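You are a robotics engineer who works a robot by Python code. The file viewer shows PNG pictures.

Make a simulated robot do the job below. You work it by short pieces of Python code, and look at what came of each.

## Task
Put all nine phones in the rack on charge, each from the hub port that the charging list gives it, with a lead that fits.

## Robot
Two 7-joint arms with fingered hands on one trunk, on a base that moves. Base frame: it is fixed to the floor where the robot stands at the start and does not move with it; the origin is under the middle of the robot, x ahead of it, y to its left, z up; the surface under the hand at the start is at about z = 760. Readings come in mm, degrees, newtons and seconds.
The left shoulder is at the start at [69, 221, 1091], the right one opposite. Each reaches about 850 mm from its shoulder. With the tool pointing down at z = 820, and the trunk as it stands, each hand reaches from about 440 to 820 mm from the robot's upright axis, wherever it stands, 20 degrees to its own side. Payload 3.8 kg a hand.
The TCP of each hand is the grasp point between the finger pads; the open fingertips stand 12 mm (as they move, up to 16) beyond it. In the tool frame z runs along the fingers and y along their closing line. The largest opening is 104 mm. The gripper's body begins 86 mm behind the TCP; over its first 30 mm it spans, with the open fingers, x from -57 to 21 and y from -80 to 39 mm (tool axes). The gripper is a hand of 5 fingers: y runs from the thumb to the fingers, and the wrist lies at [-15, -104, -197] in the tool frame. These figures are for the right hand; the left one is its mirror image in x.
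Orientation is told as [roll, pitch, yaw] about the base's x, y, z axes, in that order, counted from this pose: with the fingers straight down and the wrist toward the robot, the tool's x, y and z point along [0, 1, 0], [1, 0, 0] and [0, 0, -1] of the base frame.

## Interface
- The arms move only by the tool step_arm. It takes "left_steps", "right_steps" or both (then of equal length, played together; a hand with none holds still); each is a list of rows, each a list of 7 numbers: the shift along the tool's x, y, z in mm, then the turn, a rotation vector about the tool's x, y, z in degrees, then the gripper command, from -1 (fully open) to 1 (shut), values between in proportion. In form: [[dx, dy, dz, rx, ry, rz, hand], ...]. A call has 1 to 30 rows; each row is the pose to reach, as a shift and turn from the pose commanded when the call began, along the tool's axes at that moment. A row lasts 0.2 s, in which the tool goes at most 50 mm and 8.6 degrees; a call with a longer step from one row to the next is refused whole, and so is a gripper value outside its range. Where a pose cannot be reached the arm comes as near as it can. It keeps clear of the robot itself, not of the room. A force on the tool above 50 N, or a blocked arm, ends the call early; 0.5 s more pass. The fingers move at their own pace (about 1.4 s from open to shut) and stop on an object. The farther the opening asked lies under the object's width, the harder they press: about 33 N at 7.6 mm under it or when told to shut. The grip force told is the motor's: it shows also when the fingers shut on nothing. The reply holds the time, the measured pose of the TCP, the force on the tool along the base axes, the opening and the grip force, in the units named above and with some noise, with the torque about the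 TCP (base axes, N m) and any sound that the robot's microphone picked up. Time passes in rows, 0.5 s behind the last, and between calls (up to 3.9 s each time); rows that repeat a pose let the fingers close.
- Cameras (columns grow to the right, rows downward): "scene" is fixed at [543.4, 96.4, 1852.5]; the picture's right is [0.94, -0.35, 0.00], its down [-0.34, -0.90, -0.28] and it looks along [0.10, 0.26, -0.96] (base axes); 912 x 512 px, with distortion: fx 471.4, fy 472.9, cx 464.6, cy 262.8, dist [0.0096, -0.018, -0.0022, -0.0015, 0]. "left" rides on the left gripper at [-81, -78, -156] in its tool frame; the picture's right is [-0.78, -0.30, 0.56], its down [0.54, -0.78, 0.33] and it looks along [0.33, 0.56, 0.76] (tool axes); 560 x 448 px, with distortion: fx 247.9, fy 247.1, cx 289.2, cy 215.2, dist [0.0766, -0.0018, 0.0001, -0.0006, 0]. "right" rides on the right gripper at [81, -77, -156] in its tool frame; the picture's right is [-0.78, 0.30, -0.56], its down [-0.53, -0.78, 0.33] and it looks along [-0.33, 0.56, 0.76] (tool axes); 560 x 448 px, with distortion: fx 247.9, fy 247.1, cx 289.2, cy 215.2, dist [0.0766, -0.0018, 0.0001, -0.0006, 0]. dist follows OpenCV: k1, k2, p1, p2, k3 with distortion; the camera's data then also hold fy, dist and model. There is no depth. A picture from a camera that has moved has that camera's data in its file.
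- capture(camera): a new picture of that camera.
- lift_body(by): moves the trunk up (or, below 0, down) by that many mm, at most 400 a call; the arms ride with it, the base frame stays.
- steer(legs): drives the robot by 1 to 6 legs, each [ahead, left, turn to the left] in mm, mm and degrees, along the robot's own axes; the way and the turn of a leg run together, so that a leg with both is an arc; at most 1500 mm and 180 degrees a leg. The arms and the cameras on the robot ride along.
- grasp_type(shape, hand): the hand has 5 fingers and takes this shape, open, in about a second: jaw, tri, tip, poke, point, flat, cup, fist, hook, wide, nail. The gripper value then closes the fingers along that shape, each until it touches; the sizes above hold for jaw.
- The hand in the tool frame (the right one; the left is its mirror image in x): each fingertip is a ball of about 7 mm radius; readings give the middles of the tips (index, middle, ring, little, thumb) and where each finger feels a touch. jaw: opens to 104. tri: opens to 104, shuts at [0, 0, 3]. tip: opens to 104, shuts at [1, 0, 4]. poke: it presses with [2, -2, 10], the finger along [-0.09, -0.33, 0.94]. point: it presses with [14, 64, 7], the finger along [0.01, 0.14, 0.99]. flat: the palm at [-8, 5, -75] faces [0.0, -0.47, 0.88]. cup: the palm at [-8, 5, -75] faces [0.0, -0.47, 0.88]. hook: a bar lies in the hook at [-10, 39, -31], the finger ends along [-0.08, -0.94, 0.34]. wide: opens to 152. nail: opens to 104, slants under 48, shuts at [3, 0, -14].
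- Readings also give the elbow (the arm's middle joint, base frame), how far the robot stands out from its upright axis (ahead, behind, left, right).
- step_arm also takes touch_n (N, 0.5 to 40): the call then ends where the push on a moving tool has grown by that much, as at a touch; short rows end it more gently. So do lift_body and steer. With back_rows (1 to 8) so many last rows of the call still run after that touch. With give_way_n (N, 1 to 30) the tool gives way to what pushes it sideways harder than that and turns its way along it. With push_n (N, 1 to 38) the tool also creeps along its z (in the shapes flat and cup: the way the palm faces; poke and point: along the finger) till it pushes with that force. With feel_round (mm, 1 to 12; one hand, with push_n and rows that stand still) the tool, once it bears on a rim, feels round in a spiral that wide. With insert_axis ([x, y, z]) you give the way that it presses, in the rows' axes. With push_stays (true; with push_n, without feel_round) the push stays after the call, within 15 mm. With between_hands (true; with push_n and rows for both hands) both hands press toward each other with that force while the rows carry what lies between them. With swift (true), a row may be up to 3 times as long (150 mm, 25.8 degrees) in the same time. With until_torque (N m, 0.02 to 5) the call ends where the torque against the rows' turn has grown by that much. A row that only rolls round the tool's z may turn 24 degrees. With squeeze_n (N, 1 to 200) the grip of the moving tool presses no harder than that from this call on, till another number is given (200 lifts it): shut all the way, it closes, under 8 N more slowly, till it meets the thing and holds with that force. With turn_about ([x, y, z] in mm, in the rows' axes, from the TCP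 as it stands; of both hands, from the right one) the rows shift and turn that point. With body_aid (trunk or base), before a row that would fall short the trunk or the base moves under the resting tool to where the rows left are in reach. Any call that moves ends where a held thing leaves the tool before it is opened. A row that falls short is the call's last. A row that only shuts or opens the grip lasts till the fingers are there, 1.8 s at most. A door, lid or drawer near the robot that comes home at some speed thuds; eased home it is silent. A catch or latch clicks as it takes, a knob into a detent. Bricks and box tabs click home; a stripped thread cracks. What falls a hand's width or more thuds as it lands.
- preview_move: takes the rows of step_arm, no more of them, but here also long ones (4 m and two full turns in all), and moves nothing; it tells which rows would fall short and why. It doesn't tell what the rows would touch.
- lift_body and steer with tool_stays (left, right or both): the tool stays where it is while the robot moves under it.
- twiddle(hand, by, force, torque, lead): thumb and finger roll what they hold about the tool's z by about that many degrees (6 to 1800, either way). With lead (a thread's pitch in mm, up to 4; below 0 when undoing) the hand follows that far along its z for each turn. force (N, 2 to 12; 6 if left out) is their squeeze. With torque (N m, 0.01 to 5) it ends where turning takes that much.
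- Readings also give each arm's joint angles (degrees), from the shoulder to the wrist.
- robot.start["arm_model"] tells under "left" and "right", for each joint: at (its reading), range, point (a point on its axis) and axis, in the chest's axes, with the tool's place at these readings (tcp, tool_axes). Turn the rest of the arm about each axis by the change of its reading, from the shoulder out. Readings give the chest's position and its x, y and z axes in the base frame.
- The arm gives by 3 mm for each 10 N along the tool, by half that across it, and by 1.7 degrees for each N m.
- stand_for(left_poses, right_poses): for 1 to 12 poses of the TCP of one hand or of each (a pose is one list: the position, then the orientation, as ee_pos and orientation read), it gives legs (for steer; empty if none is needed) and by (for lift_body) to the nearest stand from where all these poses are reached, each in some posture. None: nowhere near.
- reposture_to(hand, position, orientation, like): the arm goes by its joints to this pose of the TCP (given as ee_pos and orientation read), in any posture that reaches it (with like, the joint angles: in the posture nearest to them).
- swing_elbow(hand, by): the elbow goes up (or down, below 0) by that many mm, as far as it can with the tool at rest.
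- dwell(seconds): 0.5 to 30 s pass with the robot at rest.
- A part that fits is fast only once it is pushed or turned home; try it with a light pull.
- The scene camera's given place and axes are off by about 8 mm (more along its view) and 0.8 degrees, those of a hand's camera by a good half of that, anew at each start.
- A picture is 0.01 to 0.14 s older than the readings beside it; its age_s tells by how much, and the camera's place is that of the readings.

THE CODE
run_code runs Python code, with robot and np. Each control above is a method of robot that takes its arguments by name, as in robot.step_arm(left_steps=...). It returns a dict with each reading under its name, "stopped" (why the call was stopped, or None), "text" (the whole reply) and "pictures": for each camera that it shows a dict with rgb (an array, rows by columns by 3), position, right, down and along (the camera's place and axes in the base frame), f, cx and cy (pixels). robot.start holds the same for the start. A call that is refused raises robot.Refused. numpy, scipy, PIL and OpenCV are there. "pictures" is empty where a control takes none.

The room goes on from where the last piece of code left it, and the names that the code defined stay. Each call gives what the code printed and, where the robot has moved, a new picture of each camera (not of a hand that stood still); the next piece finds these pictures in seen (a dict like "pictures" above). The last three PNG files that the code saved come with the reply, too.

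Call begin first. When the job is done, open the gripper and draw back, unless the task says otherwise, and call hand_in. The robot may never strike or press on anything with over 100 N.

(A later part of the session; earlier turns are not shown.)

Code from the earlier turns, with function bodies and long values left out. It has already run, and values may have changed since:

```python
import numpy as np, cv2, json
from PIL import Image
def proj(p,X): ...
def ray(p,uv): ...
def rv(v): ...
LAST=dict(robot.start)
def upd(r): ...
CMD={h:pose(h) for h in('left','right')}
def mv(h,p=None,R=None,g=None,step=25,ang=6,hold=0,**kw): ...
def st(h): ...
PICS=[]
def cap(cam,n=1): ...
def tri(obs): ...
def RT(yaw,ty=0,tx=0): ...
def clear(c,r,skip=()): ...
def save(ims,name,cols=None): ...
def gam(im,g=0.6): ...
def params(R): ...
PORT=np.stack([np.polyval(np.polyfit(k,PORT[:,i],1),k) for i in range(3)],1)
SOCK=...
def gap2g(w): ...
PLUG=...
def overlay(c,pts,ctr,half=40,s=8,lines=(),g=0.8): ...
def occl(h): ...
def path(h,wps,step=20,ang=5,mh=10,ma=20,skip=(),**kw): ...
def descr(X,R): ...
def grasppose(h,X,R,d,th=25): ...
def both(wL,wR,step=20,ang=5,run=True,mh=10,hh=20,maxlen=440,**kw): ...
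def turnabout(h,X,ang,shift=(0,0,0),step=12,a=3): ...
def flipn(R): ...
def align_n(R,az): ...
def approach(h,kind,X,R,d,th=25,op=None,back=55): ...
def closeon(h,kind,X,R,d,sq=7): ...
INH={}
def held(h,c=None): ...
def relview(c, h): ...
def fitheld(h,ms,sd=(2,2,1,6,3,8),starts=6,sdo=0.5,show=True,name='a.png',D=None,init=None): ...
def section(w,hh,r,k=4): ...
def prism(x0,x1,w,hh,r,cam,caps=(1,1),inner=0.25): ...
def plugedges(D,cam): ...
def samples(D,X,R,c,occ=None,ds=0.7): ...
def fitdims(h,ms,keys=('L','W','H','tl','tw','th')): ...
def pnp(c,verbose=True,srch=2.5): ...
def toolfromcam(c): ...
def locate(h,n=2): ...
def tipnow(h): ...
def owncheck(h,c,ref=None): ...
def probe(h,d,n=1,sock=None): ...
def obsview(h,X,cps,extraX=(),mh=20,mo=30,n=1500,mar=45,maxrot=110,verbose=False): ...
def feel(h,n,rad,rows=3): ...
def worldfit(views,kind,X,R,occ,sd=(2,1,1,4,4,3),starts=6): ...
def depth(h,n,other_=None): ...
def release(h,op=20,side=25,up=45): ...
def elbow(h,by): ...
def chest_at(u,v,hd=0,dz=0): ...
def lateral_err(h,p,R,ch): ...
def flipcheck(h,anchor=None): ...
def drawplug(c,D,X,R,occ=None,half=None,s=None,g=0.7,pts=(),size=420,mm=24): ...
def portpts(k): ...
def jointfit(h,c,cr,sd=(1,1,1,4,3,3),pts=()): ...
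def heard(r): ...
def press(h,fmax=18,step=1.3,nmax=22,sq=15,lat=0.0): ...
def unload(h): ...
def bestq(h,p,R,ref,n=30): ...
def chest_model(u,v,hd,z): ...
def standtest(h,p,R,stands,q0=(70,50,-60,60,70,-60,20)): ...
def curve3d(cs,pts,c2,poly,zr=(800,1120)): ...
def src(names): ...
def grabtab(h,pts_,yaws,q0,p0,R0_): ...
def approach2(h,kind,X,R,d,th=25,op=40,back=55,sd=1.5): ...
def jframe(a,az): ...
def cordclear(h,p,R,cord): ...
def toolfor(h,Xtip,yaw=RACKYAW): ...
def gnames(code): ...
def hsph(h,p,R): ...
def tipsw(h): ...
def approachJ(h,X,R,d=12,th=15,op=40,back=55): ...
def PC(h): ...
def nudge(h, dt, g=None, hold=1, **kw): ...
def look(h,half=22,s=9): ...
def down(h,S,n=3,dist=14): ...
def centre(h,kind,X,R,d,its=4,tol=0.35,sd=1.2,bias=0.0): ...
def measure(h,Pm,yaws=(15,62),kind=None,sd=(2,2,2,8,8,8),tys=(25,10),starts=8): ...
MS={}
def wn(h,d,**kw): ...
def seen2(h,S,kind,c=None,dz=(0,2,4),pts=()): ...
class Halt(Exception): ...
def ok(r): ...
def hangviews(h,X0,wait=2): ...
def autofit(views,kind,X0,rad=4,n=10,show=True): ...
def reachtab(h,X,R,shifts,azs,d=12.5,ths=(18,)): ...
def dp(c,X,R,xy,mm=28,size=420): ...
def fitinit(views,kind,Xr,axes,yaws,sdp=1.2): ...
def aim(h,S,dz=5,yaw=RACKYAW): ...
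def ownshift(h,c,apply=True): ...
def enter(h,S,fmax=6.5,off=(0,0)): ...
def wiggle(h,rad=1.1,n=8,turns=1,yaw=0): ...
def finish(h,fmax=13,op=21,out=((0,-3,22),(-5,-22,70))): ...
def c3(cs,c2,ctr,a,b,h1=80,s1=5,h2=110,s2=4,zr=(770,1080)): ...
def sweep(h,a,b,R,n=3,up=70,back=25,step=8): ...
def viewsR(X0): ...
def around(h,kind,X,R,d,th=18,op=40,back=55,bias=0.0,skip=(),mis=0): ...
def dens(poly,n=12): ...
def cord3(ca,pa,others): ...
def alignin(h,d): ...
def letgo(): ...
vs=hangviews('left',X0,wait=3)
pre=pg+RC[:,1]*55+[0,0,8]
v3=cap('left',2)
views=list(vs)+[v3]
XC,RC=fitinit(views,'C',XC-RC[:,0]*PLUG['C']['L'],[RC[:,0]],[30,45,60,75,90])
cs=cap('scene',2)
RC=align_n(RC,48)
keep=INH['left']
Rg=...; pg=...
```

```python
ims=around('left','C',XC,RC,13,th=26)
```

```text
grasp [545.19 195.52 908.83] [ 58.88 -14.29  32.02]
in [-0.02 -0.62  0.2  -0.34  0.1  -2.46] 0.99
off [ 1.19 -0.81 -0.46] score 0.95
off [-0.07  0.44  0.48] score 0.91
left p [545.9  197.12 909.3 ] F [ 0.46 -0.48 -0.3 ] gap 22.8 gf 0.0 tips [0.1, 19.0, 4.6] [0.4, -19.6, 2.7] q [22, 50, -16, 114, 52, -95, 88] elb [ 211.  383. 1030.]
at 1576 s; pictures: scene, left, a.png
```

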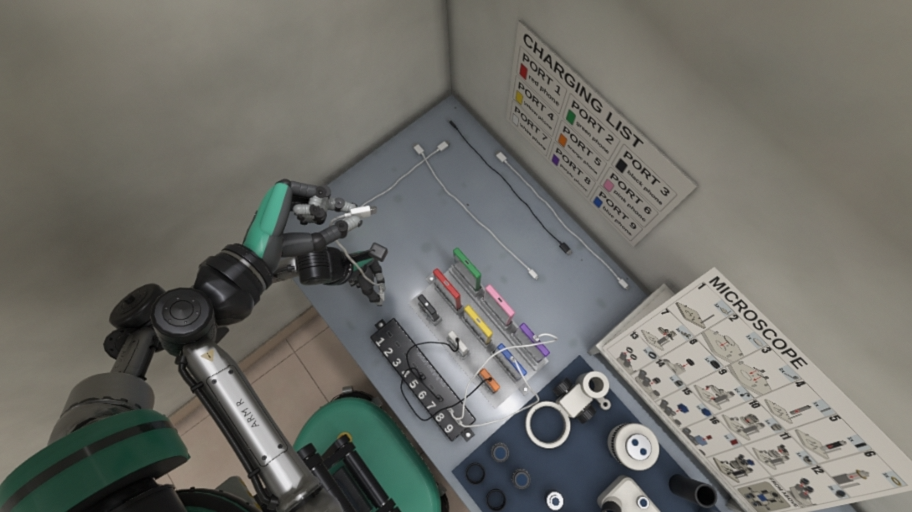

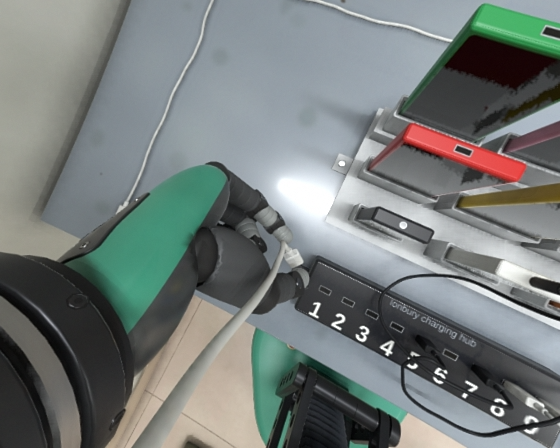

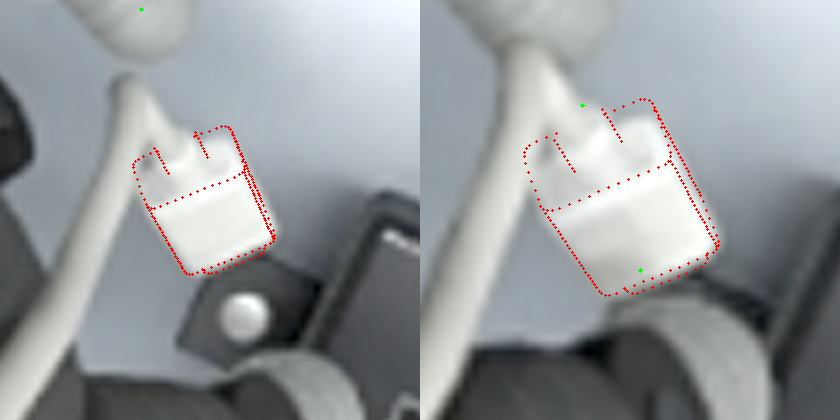

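```python
r=nudge('left',[0,0,0],g=1,hold=6,squeeze_n=7); save([look('left')],'a.png'); st('left')
p,R=CMD['left']
wL=[(p+[5,10,25],R),(p+[15,25,60],R)]
wR=[(np.array([560,110,1270.]),RT(58,-40)),(np.array([545,20,1200.]),RT(40,-5))]
if LAST['left_finger_gap']>1.0: r=both(wL,wR,step=14,maxlen=400); st('left'); st('right')
```

```text
2.5 6.9 [-2.0, 8.7, 3.7] [-0.4, -8.4, 3.3] [[-0.8, 4.8, 3.6], None, None, None, [0.3, -3.4, 3.1]] shift [-0.   -0.07 -0.  ]
left p [545.99 197.08 909.3 ] F [ 0.17 -1.02 -0.1 ] gap 2.5 gf 6.9 tips [-2.0, 8.7, 3.7] [-0.4, -8.4, 3.3] q [22, 50, -16, 114, 52, -95, 89] elb [ 211.  383. 1030.]
left p [559.14 222.54 969.5 ] F [-0.29 -0.22 -0.7 ] gap 2.5 gf 6.8 tips [-2.0, 8.7, 3.7] [-0.4, -8.4, 3.3] q [29, 52, -13, 111, 57, -102, 86] elb [ 233.  388. 1050.]
right p [ 545.2    19.56 1200.6 ] F [-0.09  0.03 -0.4 ] gap 2.6 gf 6.7 tips [0.9, 9.2, 4.3] [1.0, -8.9, 2.4] q [116, 21, -81, 98, 85, -77, 39] elb [ 384. -355. 1315.]
at 1582 s; pictures: scene, right, left, a.png
```

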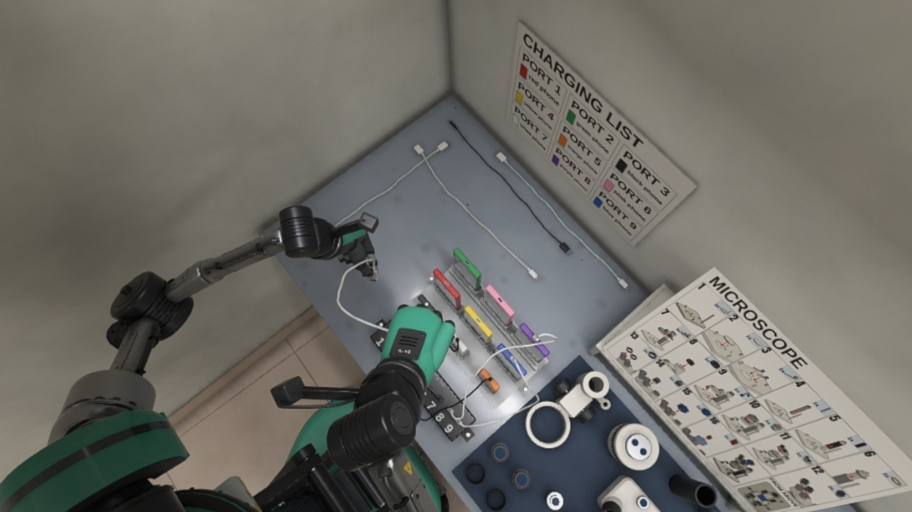

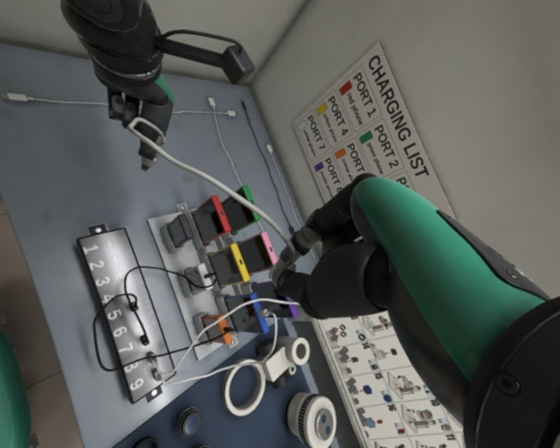

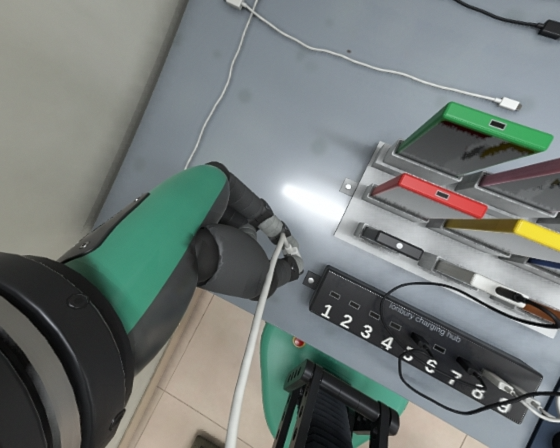

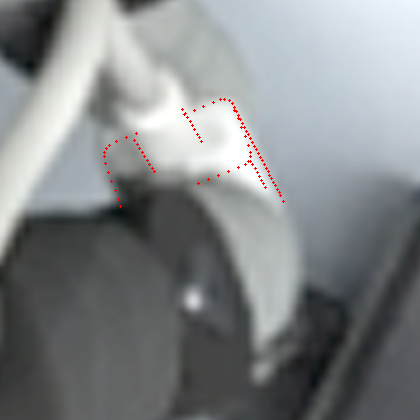

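```python
Pm=np.array([660,0,1180.])
wL=[(np.array([565,235,990.]),RT(20,-22,20)),(np.array([590,235,1020.]),RT(-15,-20,5)),(np.array([660,190,1090.]),RT(-20,0,-30)),(Pm+[61,110,-25],RT(-20,0,-60))]
wR=[(np.array([550,15,1195.]),RT(35,5)),(np.array([570,10,1190.]),RT(30,12)),(np.array([620,5,1185.]),RT(22,20)),(Pm,RT(15,25))]
r=both(wL,wR,step=16,maxlen=400); st('left'); st('right')
if r is not None and not r['stopped']: measure('right',Pm)
```

```text
left p [ 720.78  110.92 1153.5 ] F [ 0.38  0.18 -0.7 ] gap 2.3 gf 7.3 tips [-2.0, 8.7, 3.7] [-0.4, -8.4, 3.3] q [29, 30, -11, 113, 28, -30, 10] elb [256. 306. 986.]
right p [ 659.81   -0.02 1181.9 ] F [ 0.37 -0.45 -0.3 ] gap 0.7 gf 7.2 tips [2.0, 10.4, 5.3] [0.9, -8.4, 2.9] q [105, 24, -80, 82, 86, -63, 53] elb [ 394. -374. 1264.]
fits [(-783, [-6.6, 0.6, 25.7]), (-753, [-7.0, 1.1, 25.7]), (-732, [-10.8, 2.9, 22.2])] delta [-0.8   0.52  1.03  0.19  1.89  0.45] offs [ 0.04 -0.23 -0.16 -0.07  0.68  0.3 ]
tip [-6.57  0.57 25.74] axis [-0.32 -0.03  0.95] n [-0.01  1.    0.03] pinch [-14.81  -0.14  -1.43]
at 1592 s; pictures: scene, right, left, a.png
```

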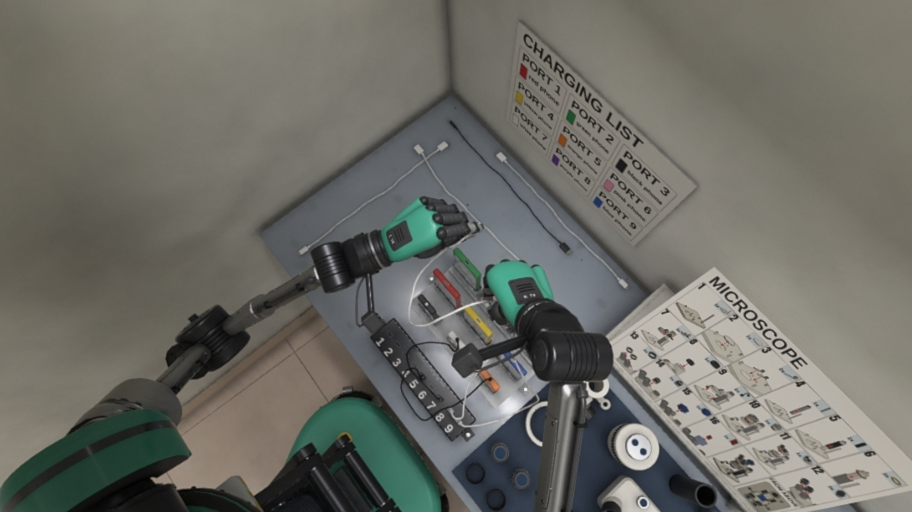

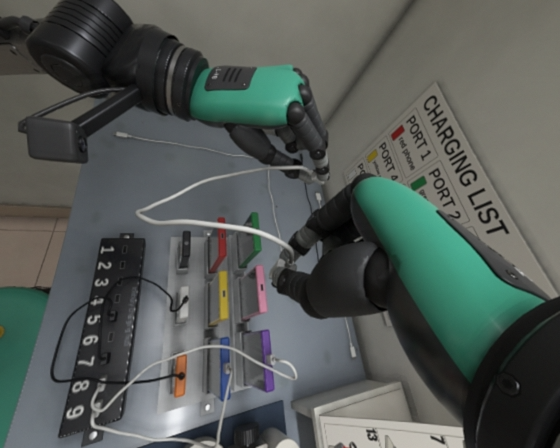

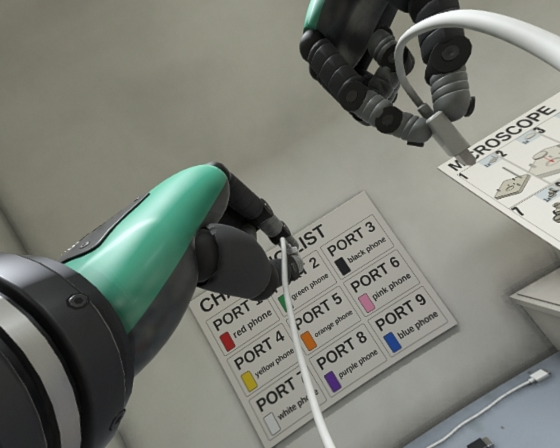

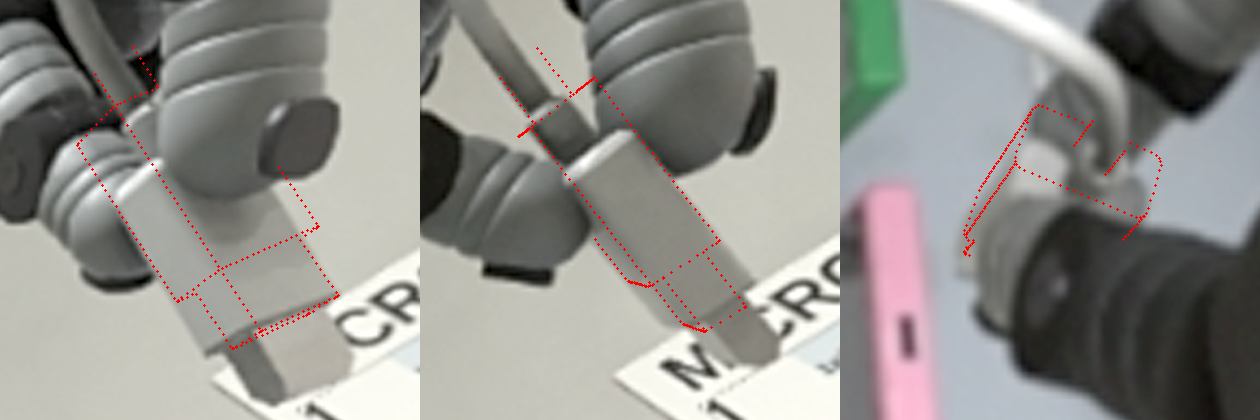

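```python
X,R,k=INH['right']; 
fitheld('right',MS['right'],sd=(2,2,2,8,8,8),starts=8,sdo=0.6,init=(X+R[:,0]*7,R))
rp=[p_ for p_ in PICS[-45:] if p_.get('cam')=='right']; print([(p_['id'],p_['position'].round().tolist()) for p_ in rp])
ims=[np.array(Image.fromarray(gam(p_['rgb'],0.7)[240:300,255:315]).resize((360,360),Image.BICUBIC)) for p_ in rp[-7:]]
save(ims,'b.png',cols=4); st('right')
```

```text
fits [(-1004, [-9.0, 0.8, 32.9]), (-1004, [-9.0, 1.1, 32.9]), (-1004, [-9.1, 0.6, 32.9])] delta [ 0.57 -0.76  0.9  -3.9   1.01  1.73] offs [ 0.15  0.36  0.73  0.09  0.   -0.36]
tip [-9.04  0.79 32.89] axis [-0.29 -0.05  0.96] n [0.05 1.   0.07] pinch [-22.31   1.01  -2.41]
[(396, [422.0, -28.0, 998.0]), (397, [422.0, -28.0, 993.0]), (398, [421.0, -28.0, 987.0]), (399, [508.0, -42.0, 1100.0]), (401, [508.0, -42.0, 1099.0]), (410, [507.0, -330.0, 1274.0]), (415, [412.0, -13.0, 1254.0]), (417, [349.0, 97.0, 1068.0]), (418, [442.0, 88.0, 1169.0]), (419, [444.0, 82.0, 1163.0]), (420, [464.0, 54.0, 1135.0]), (421, [466.0, 90.0, 1126.0]), (422, [466.0, 90.0, 1126.0]), (423, [471.0, 91.0, 1128.0]), (424, [471.0, 91.0, 1128.0]), (431, [387.0, 176.0, 1301.0]), (437, [587.0, -11.0, 1358.0]), (439, [578.0, -42.0, 1349.0]), (440, [578.0, -42.0, 1349.0])]
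right p [ 658.83   -0.09 1179.6 ] F [ 0.11 -0.57  0.3 ] gap 1.3 gf 7.1 tips [0.7, 9.1, 4.5] [0.6, -9.3, 2.8] q [103, 10, -71, 53, 104, -78, -14] elb [ 411. -303. 1255.]
at 1592 s; pictures: a.png, b.png
```

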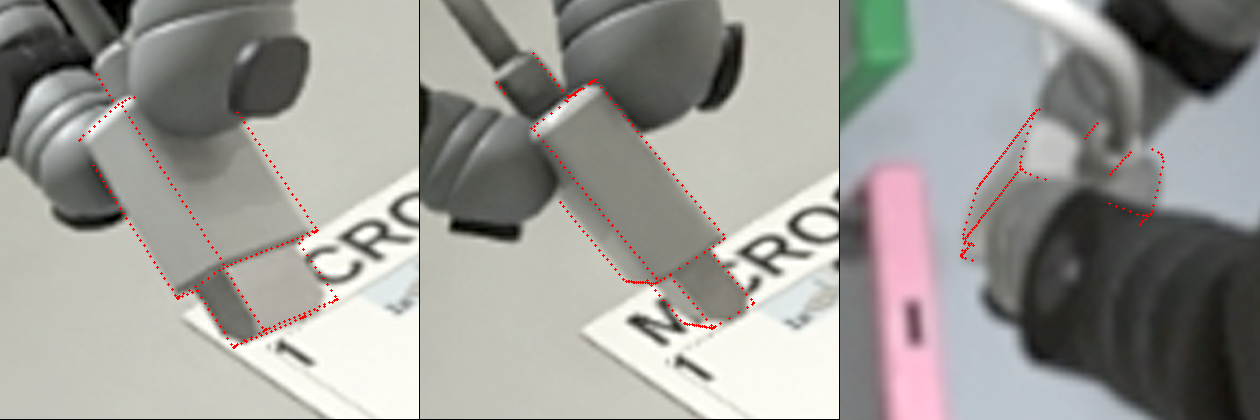

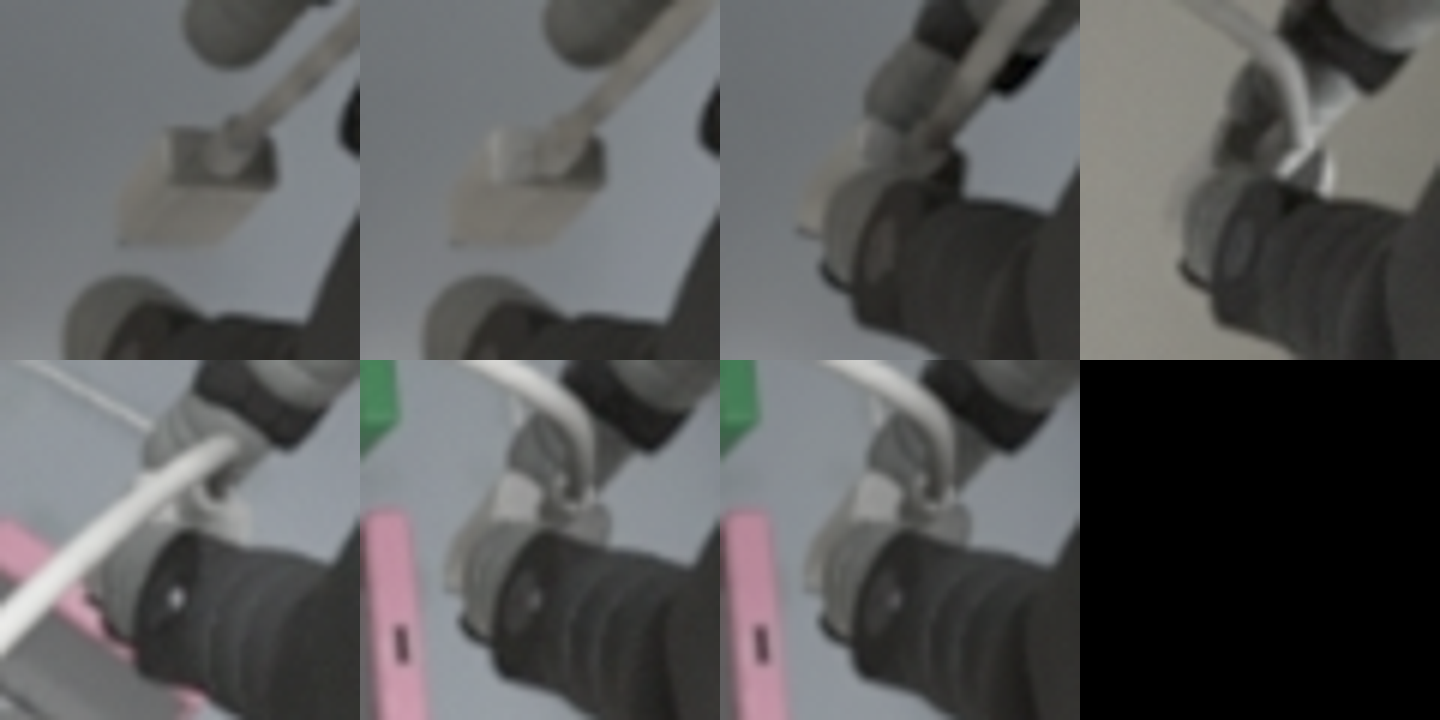

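```python
wL=[(np.array([700,160,1210.]),RT(-20,0,-62)),(np.array([650,200,1280.]),RT(-20,0,-66)),(np.array([585,195,1335.]),RT(-20,0,-70))]
wR=[(np.array([610,10,1130.]),RT(40,15)),(np.array([560,70,1040.]),RT(20,17)),(np.array([538,165,972.]),RT(10,19))]
r=both(wL,wR,step=14,maxlen=385); st('left'); st('right')
```

```text
left p [ 583.65  195.18 1335.4 ] F [ 0.74  0.58 -1.  ] gap 2.3 gf 7.1 tips [-2.0, 8.7, 3.7] [-0.4, -8.4, 3.3] q [24, 49, 18, 134, 50, -40, 19] elb [ 214.  390. 1042.]
right p [540.27 165.67 971.7 ] F [-0.44 -0.05 -0.7 ] gap 2.3 gf 7.0 tips [0.7, 9.1, 4.5] [0.6, -9.3, 2.8] q [92, 1, -96, 90, 50, -64, 96] elb [ 415. -253. 1192.]
at 1598 s; pictures: scene, right, left
```

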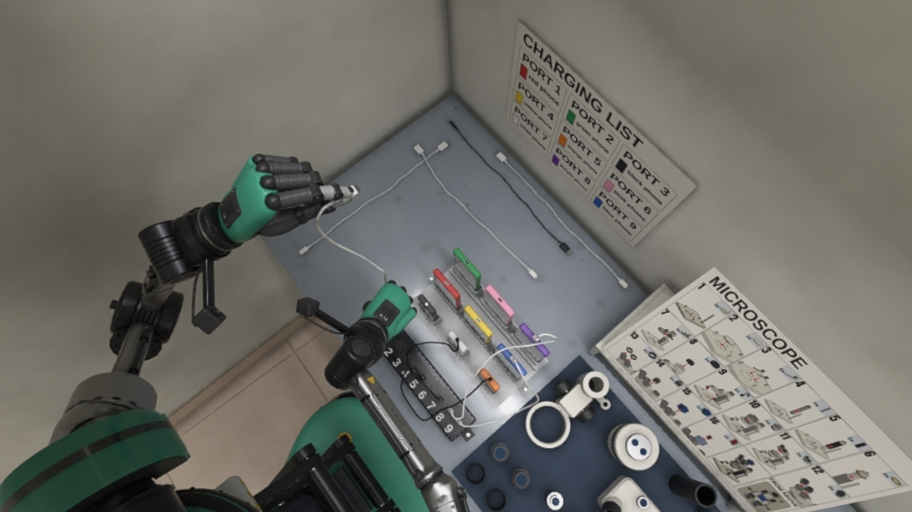

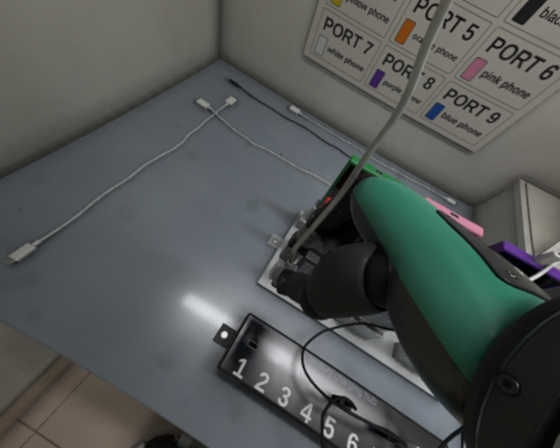

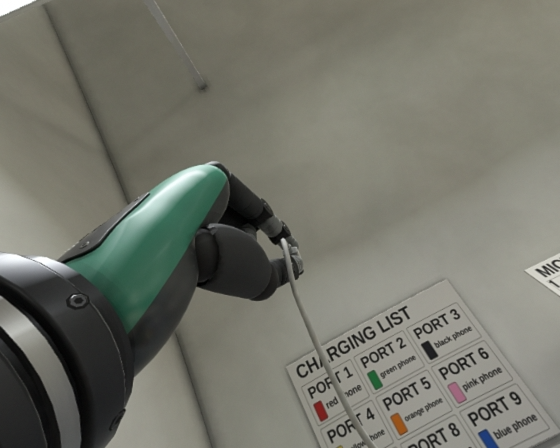

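```python
pl,Rl=CMD['left']; pr_,Rr=CMD['right']
ok(both([(pl+[-35,10,3],Rl)],[(pr_+[-35,10,0],Rr)],step=10,maxlen=385))
mv('right',g=gap2g(38),hold=5); p,R=CMD['right']
ok(path('right',[(p+[8,-60,8],R)],step=10)); upd(robot.dwell(seconds=6)); st('right')
```

```text
right p [512.75 114.03 981.5 ] F [ 0.37 -0.45 -0.4 ] gap 39.0 gf 0.1 tips [0.1, 27.3, 4.3] [-0.3, -27.0, 2.7] q [94, 11, -96, 105, 49, -67, 100] elb [ 416. -310. 1200.]
at 1610 s; pictures: scene, right, left
```

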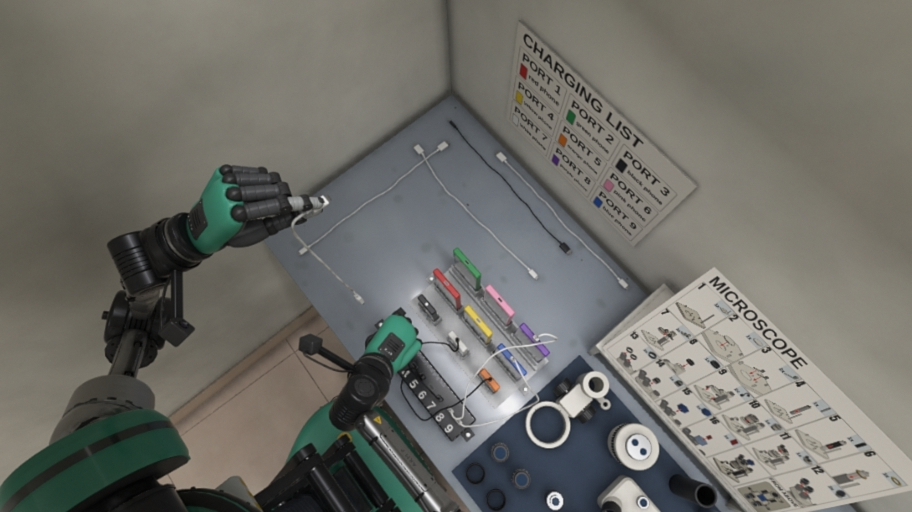

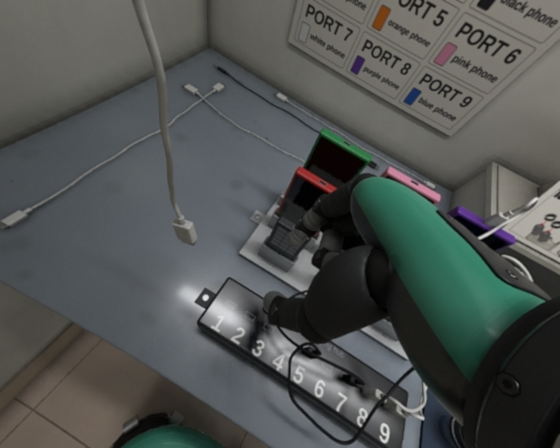

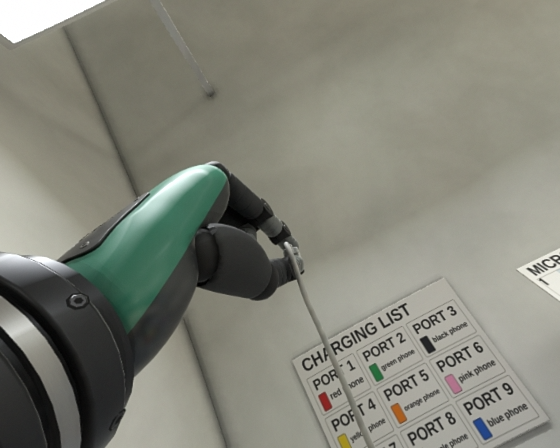

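```python
v0=cap('right',2); X0,e=tri([(v0,(185,232)),(cap('scene'),(358,297))]); print(X0,e)
vs=hangviews('right',X0,wait=2)
XA,RA=autofit(list(vs),'A',X0); st('right')
```

```text
[507.4  207.12 941.36] [2.2, 0.9]
[(335, ' yaw 11.5'), (335, ' yaw 12.3'), (335, ' yaw 13.7')] 0.79
front [508.1 204.7 929.8] axis [-0.02 -0.17 -0.98] yaw 12.3
right p [509.15 136.03 986.8 ] F [ 1.22 -0.44 -0.9 ] gap 39.0 gf 0.0 tips [0.1, 27.3, 4.3] [-0.3, -27.0, 2.7] q [91, 13, -94, 104, 50, -59, 101] elb [ 416. -315. 1183.]
at 1617 s; pictures: scene, right, a.png
```

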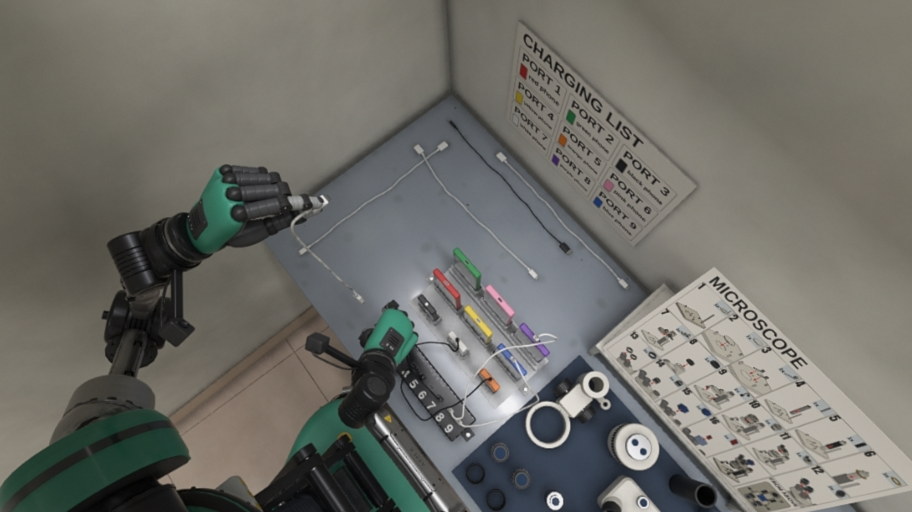

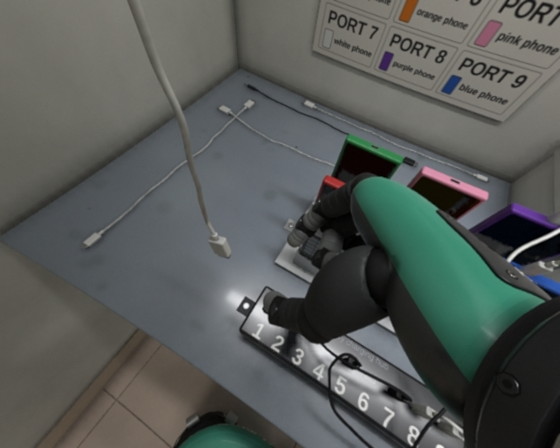

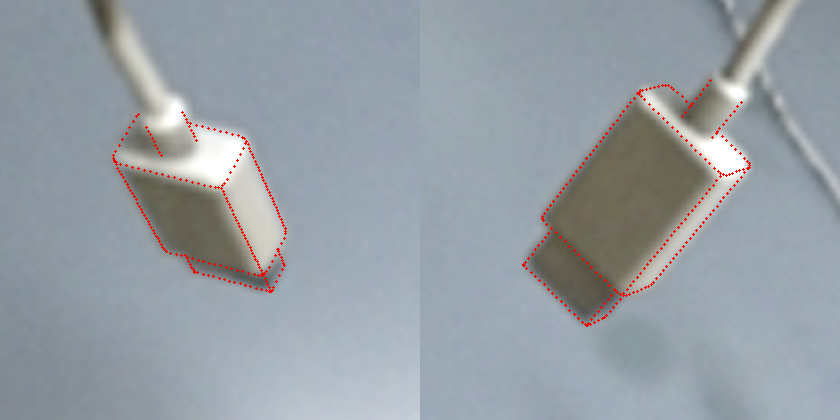

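```python
RA=align_n(RA,10); ims=around('right','A',XA,RA,15.5,th=19)
r=nudge('right',[0,0,0],g=1,hold=6,squeeze_n=7); save(ims+[look('right')],'a.png'); st('right'); st('left')
```

```text
grasp [509.05 206.9  948.28] [11.71  9.62  3.26]
in [-0.01 -0.49 -0.31  1.34  0.48 -0.38] 0.73
off [-0.49  0.38 -0.85] score 0.77
right p [507.51 207.68 948.8 ] F [-0.32  0.01  0.5 ] gap 27.8 gf 0.1 tips [0.3, 19.8, 3.8] [0.1, -20.1, 3.9] q [87, -12, -93, 78, 50, -73, 87] elb [ 397. -188. 1164.]
2.2 6.7 [2.0, 7.0, 4.5] [-0.3, -11.2, 3.1] [[1.8, 1.7, 3.9], None, None, None, [0.8, -6.1, 3.2]] shift [0.   0.72 0.15]
right p [507.42 207.71 948.9 ] F [-0.38 -0.18  0.3 ] gap 2.2 gf 6.7 tips [2.0, 7.0, 4.5] [-0.3, -11.2, 3.1] q [87, -12, -93, 78, 50, -73, 87] elb [ 397. -188. 1164.]
left p [ 549.05  205.33 1337.8 ] F [ 0.04 -1.08 -0.1 ] gap 3.8 gf 7.3 tips [-0.9, 7.9, 3.7] [0.5, -8.9, 3.9] q [18, 48, 28, 139, 56, -43, 17] elb [ 193.  392. 1033.]
at 1626 s; pictures: scene, right, a.png
```

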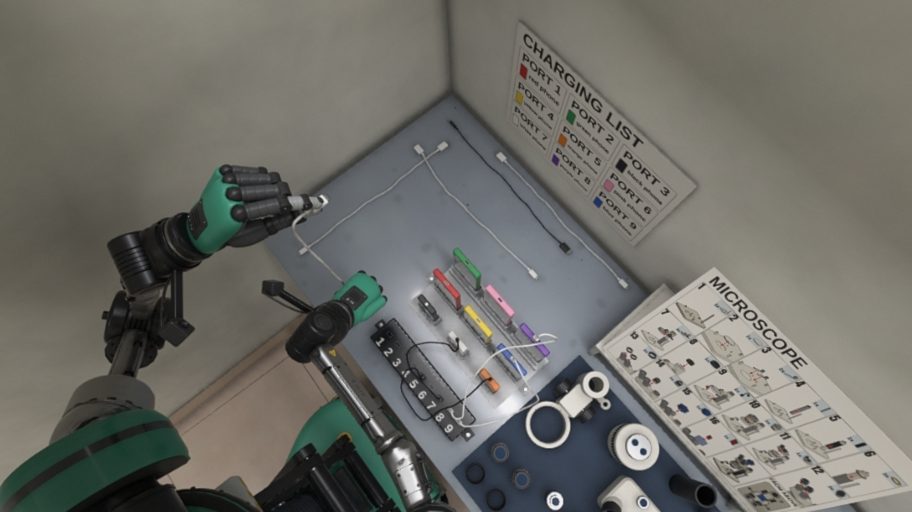

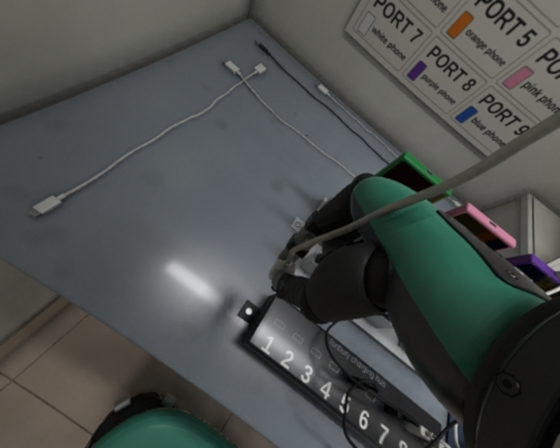

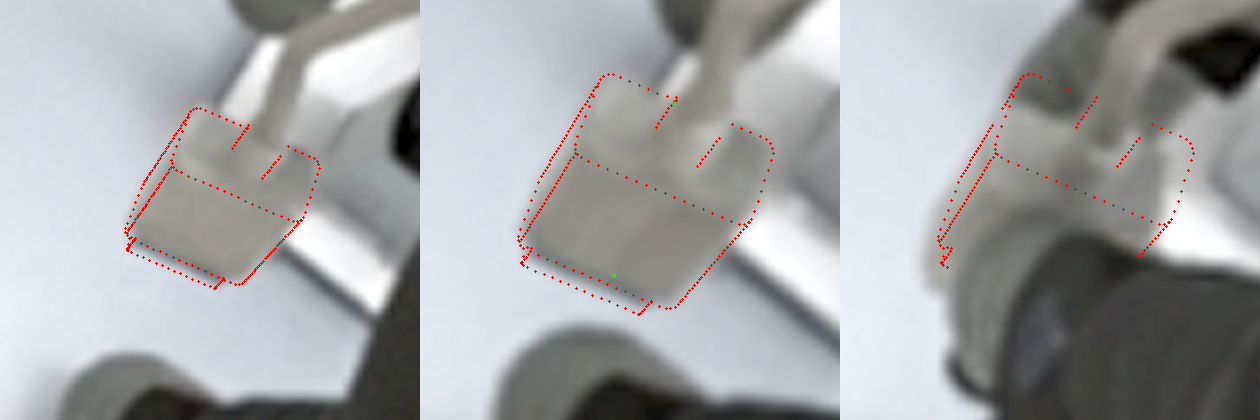

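```python
alignin('right',15.5)
wL=[(np.array([600,215,1300.]),RT(-20,0,-66)),(np.array([680,180,1230.]),RT(-20,0,-62)),(Pm+[61,110,-25],RT(-20,0,-60))]
wR=[(np.array([515,110,990.]),RT(14,20)),(np.array([580,20,1090.]),RT(15,25)),(Pm,RT(15,25))]
r=both(wL,wR,step=16,maxlen=400); st('left'); st('right')
if r is not None and not r['stopped']: measure('right',Pm)
```

```text
left p [ 719.63  109.21 1154.6 ] F [ 0.32 -0.01 -0.9 ] gap 2.7 gf 7.0 tips [-1.6, 7.9, 4.0] [1.0, -8.1, 1.4] q [30, 30, -11, 112, 30, -30, 10] elb [260. 305. 987.]
right p [ 660.93    0.43 1182.2 ] F [-0.02 -0.95 -0.4 ] gap 2.1 gf 7.2 tips [2.0, 7.0, 4.5] [-0.3, -11.2, 3.1] q [99, 22, -71, 80, 81, -69, 52] elb [ 402. -365. 1234.]
fits [(-1147, [-7.5, -2.2, 27.6]), (-1145, [-7.4, -1.9, 27.8]), (-1143, [-7.5, -2.0, 27.6])] delta [ 1.37  0.24  0.16 -5.75  0.57  0.07] offs [ 0.71  0.25 -0.14  0.02  0.1   0.88]
tip [-7.54 -2.17 27.63] axis [-0.34 -0.01  0.94] n [0.09 0.99 0.04] pinch [-16.86  -0.22  -0.2 ]
at 1636 s; pictures: scene, right, left, a.png
```

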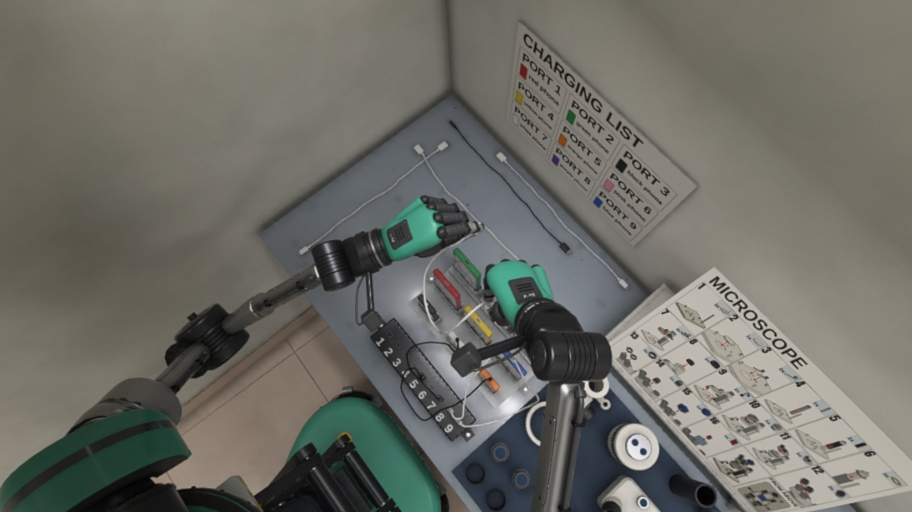

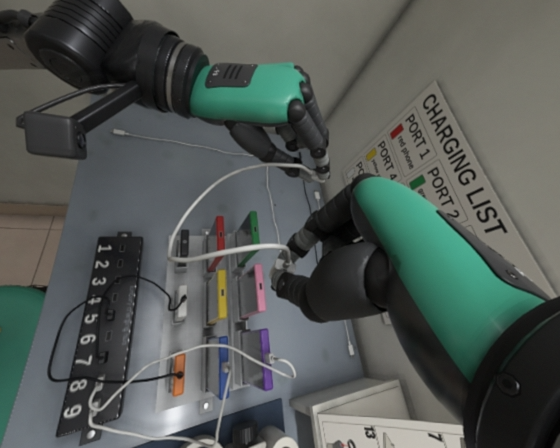

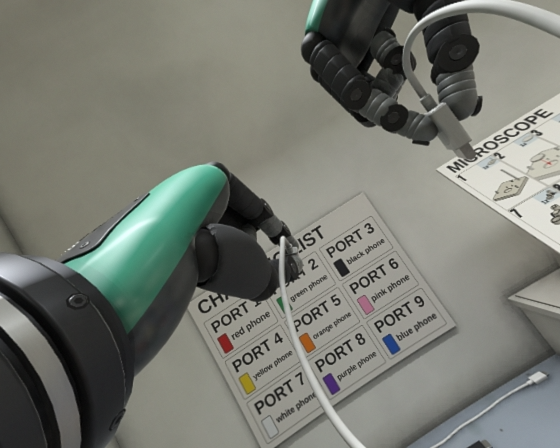

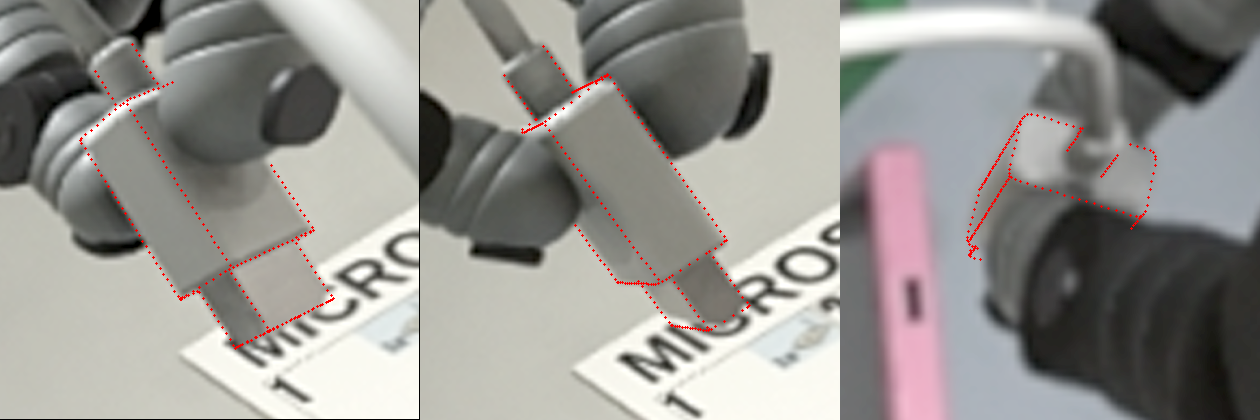

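```python
S=PORT[5]
for off in ([26,0,110],[26,0,40],[24,0,10],[0,0,8],[0,0,-8]):
    p,R=toolfor('right',S+off); print(off,p.round(1),params(R).round(1),clear(*hsph('right',p,R)))
p,R=toolfor('right',S+[22,2,110])
wR=[(np.array([590,-15,1090.]),RT(25,20)),(np.array([535,-8,1000.]),R),(p,R)]
wL=[(np.array([680,150,1150.]),RT(-17,-10,-40)),(np.array([610,140,1125.]),RT(-12,-25,-15)),(np.array([580,120,1110.]),RT(-10,-30))]
r=both(wL,wR,step=16,maxlen=380); st('left'); st('right')
```

```text
[26, 0, 110] [534.   -9.3 934.5] [-5.2 19.9 -0.6] (53.3, 'pwhite', 1)
[26, 0, 40] [534.   -9.3 864.5] [-5.2 19.9 -0.6] (24.9, 'row1', 2)
[24, 0, 10] [532.   -9.3 834.5] [-5.2 19.9 -0.6] (13.4, 'p5', 5)
[0, 0, 8] [508.   -9.3 832.5] [-5.2 19.9 -0.6] (15.8, 'p5', 5)
[0, 0, -8] [508.   -9.3 816.5] [-5.2 19.9 -0.6] (6.2, 'p7', 11)
left p [ 582.77  122.41 1110.4 ] F [0.  0.  1.2] gap 2.7 gf 7.2 tips [-1.6, 7.9, 4.0] [1.0, -8.1, 1.4] q [42, 40, -7, 114, 68, -92, 35] elb [ 289.  348. 1042.]
right p [530.68  -7.95 931.9 ] F [-0.3  -0.53 -0.4 ] gap 2.1 gf 7.2 tips [2.0, 7.0, 4.5] [-0.3, -11.2, 3.1] q [77, 31, -90, 119, 33, -75, 105] elb [ 373. -406. 1125.]
at 1640 s; pictures: scene, right, left
```

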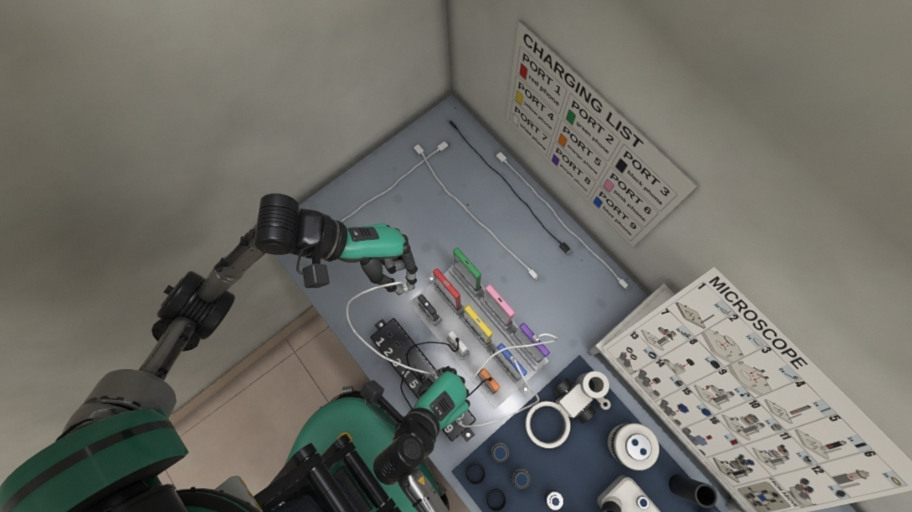

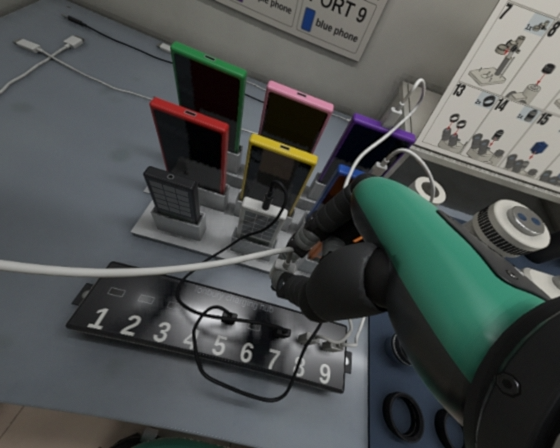

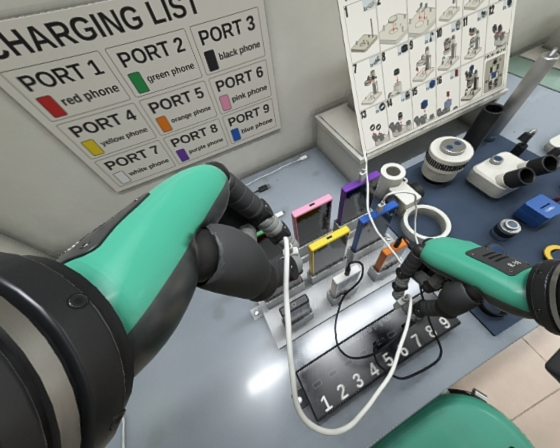

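```python
w=[toolfor('right',S+o) for o in ([24,2,40],[22,0,10],[0,0,8])]
r=path('right',w,step=8,mh=8,touch_n=5); print(r and r['stopped']); st('right')
if r is not None and not r['stopped']:
    c=aim('right',S); ims=ownshift('right',c)
    save(ims+[overlay(c,[S,tipnow('right')],S,40,5,g=0.6)],'a.png')
```

```text
None
right p [507.96  -8.21 832.1 ] F [0.07 0.5  0.3 ] gap 2.1 gf 7.3 tips [2.0, 7.0, 4.5] [-0.3, -11.2, 3.1] q [67, 30, -98, 114, 17, -70, 111] elb [ 354. -400. 1080.]
pnp ['black', 1, 2, 3, 9] [ 0.08  0.01 -0.64  0.    0.13 -0.  ] rms 0.09
tip-sock [-0.51  0.51  5.23]
own view: ref [-0.   -0.08  0.32  0.2   0.   -1.09] now [-0.   -0.11  0.49  0.73  0.   -0.27]
at 1646 s; pictures: scene, right, a.png
```

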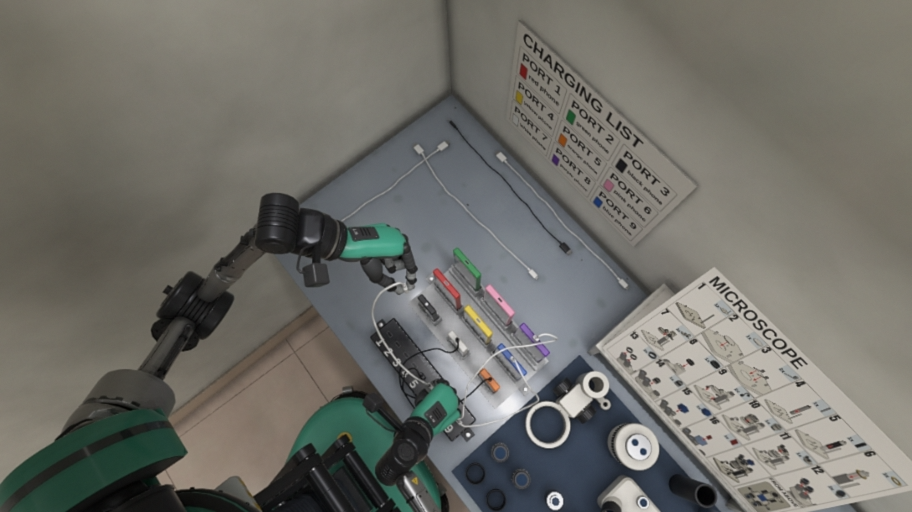

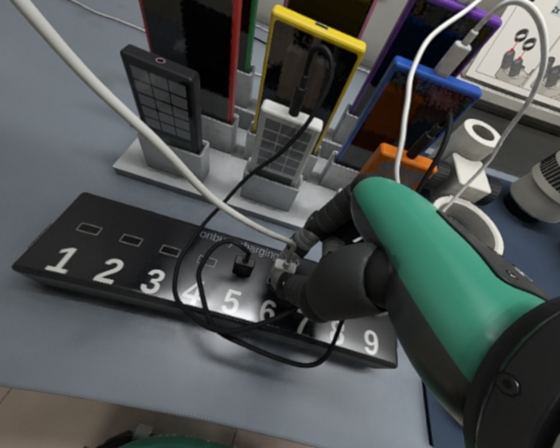

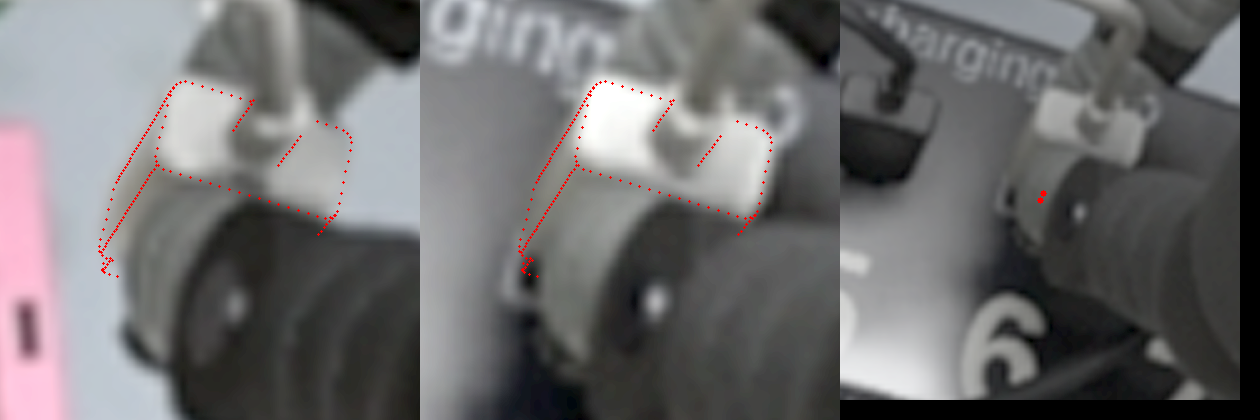

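```python
e,c=enter('right',S); save([overlay(c,[S,tipnow('right')],S,40,5,g=0.6)],'a.png')
```

```text
pnp ['black', 1, 2, 3, 9] [ 0.45 -0.29 -0.4   0.02  0.13  0.02] rms 0.13
at [-0.87 -0.1   2.25]
pnp ['black', 1, 2, 3, 9] [ 0.63 -0.73 -0.87  0.03  0.08 -0.06] rms 0.2
[(827.0, 0.3), (826.4, -0.7), (826.3, 1.2), (823.0, 2.9), (822.7, 2.8), (822.2, 5.2), (821.8, 5.1), (822.3, 6.8)] F [-0.19  0.07  6.8 ] tip-sock [ 1.58  0.82 -3.62]
at 1652 s; pictures: scene, right, a.png
```

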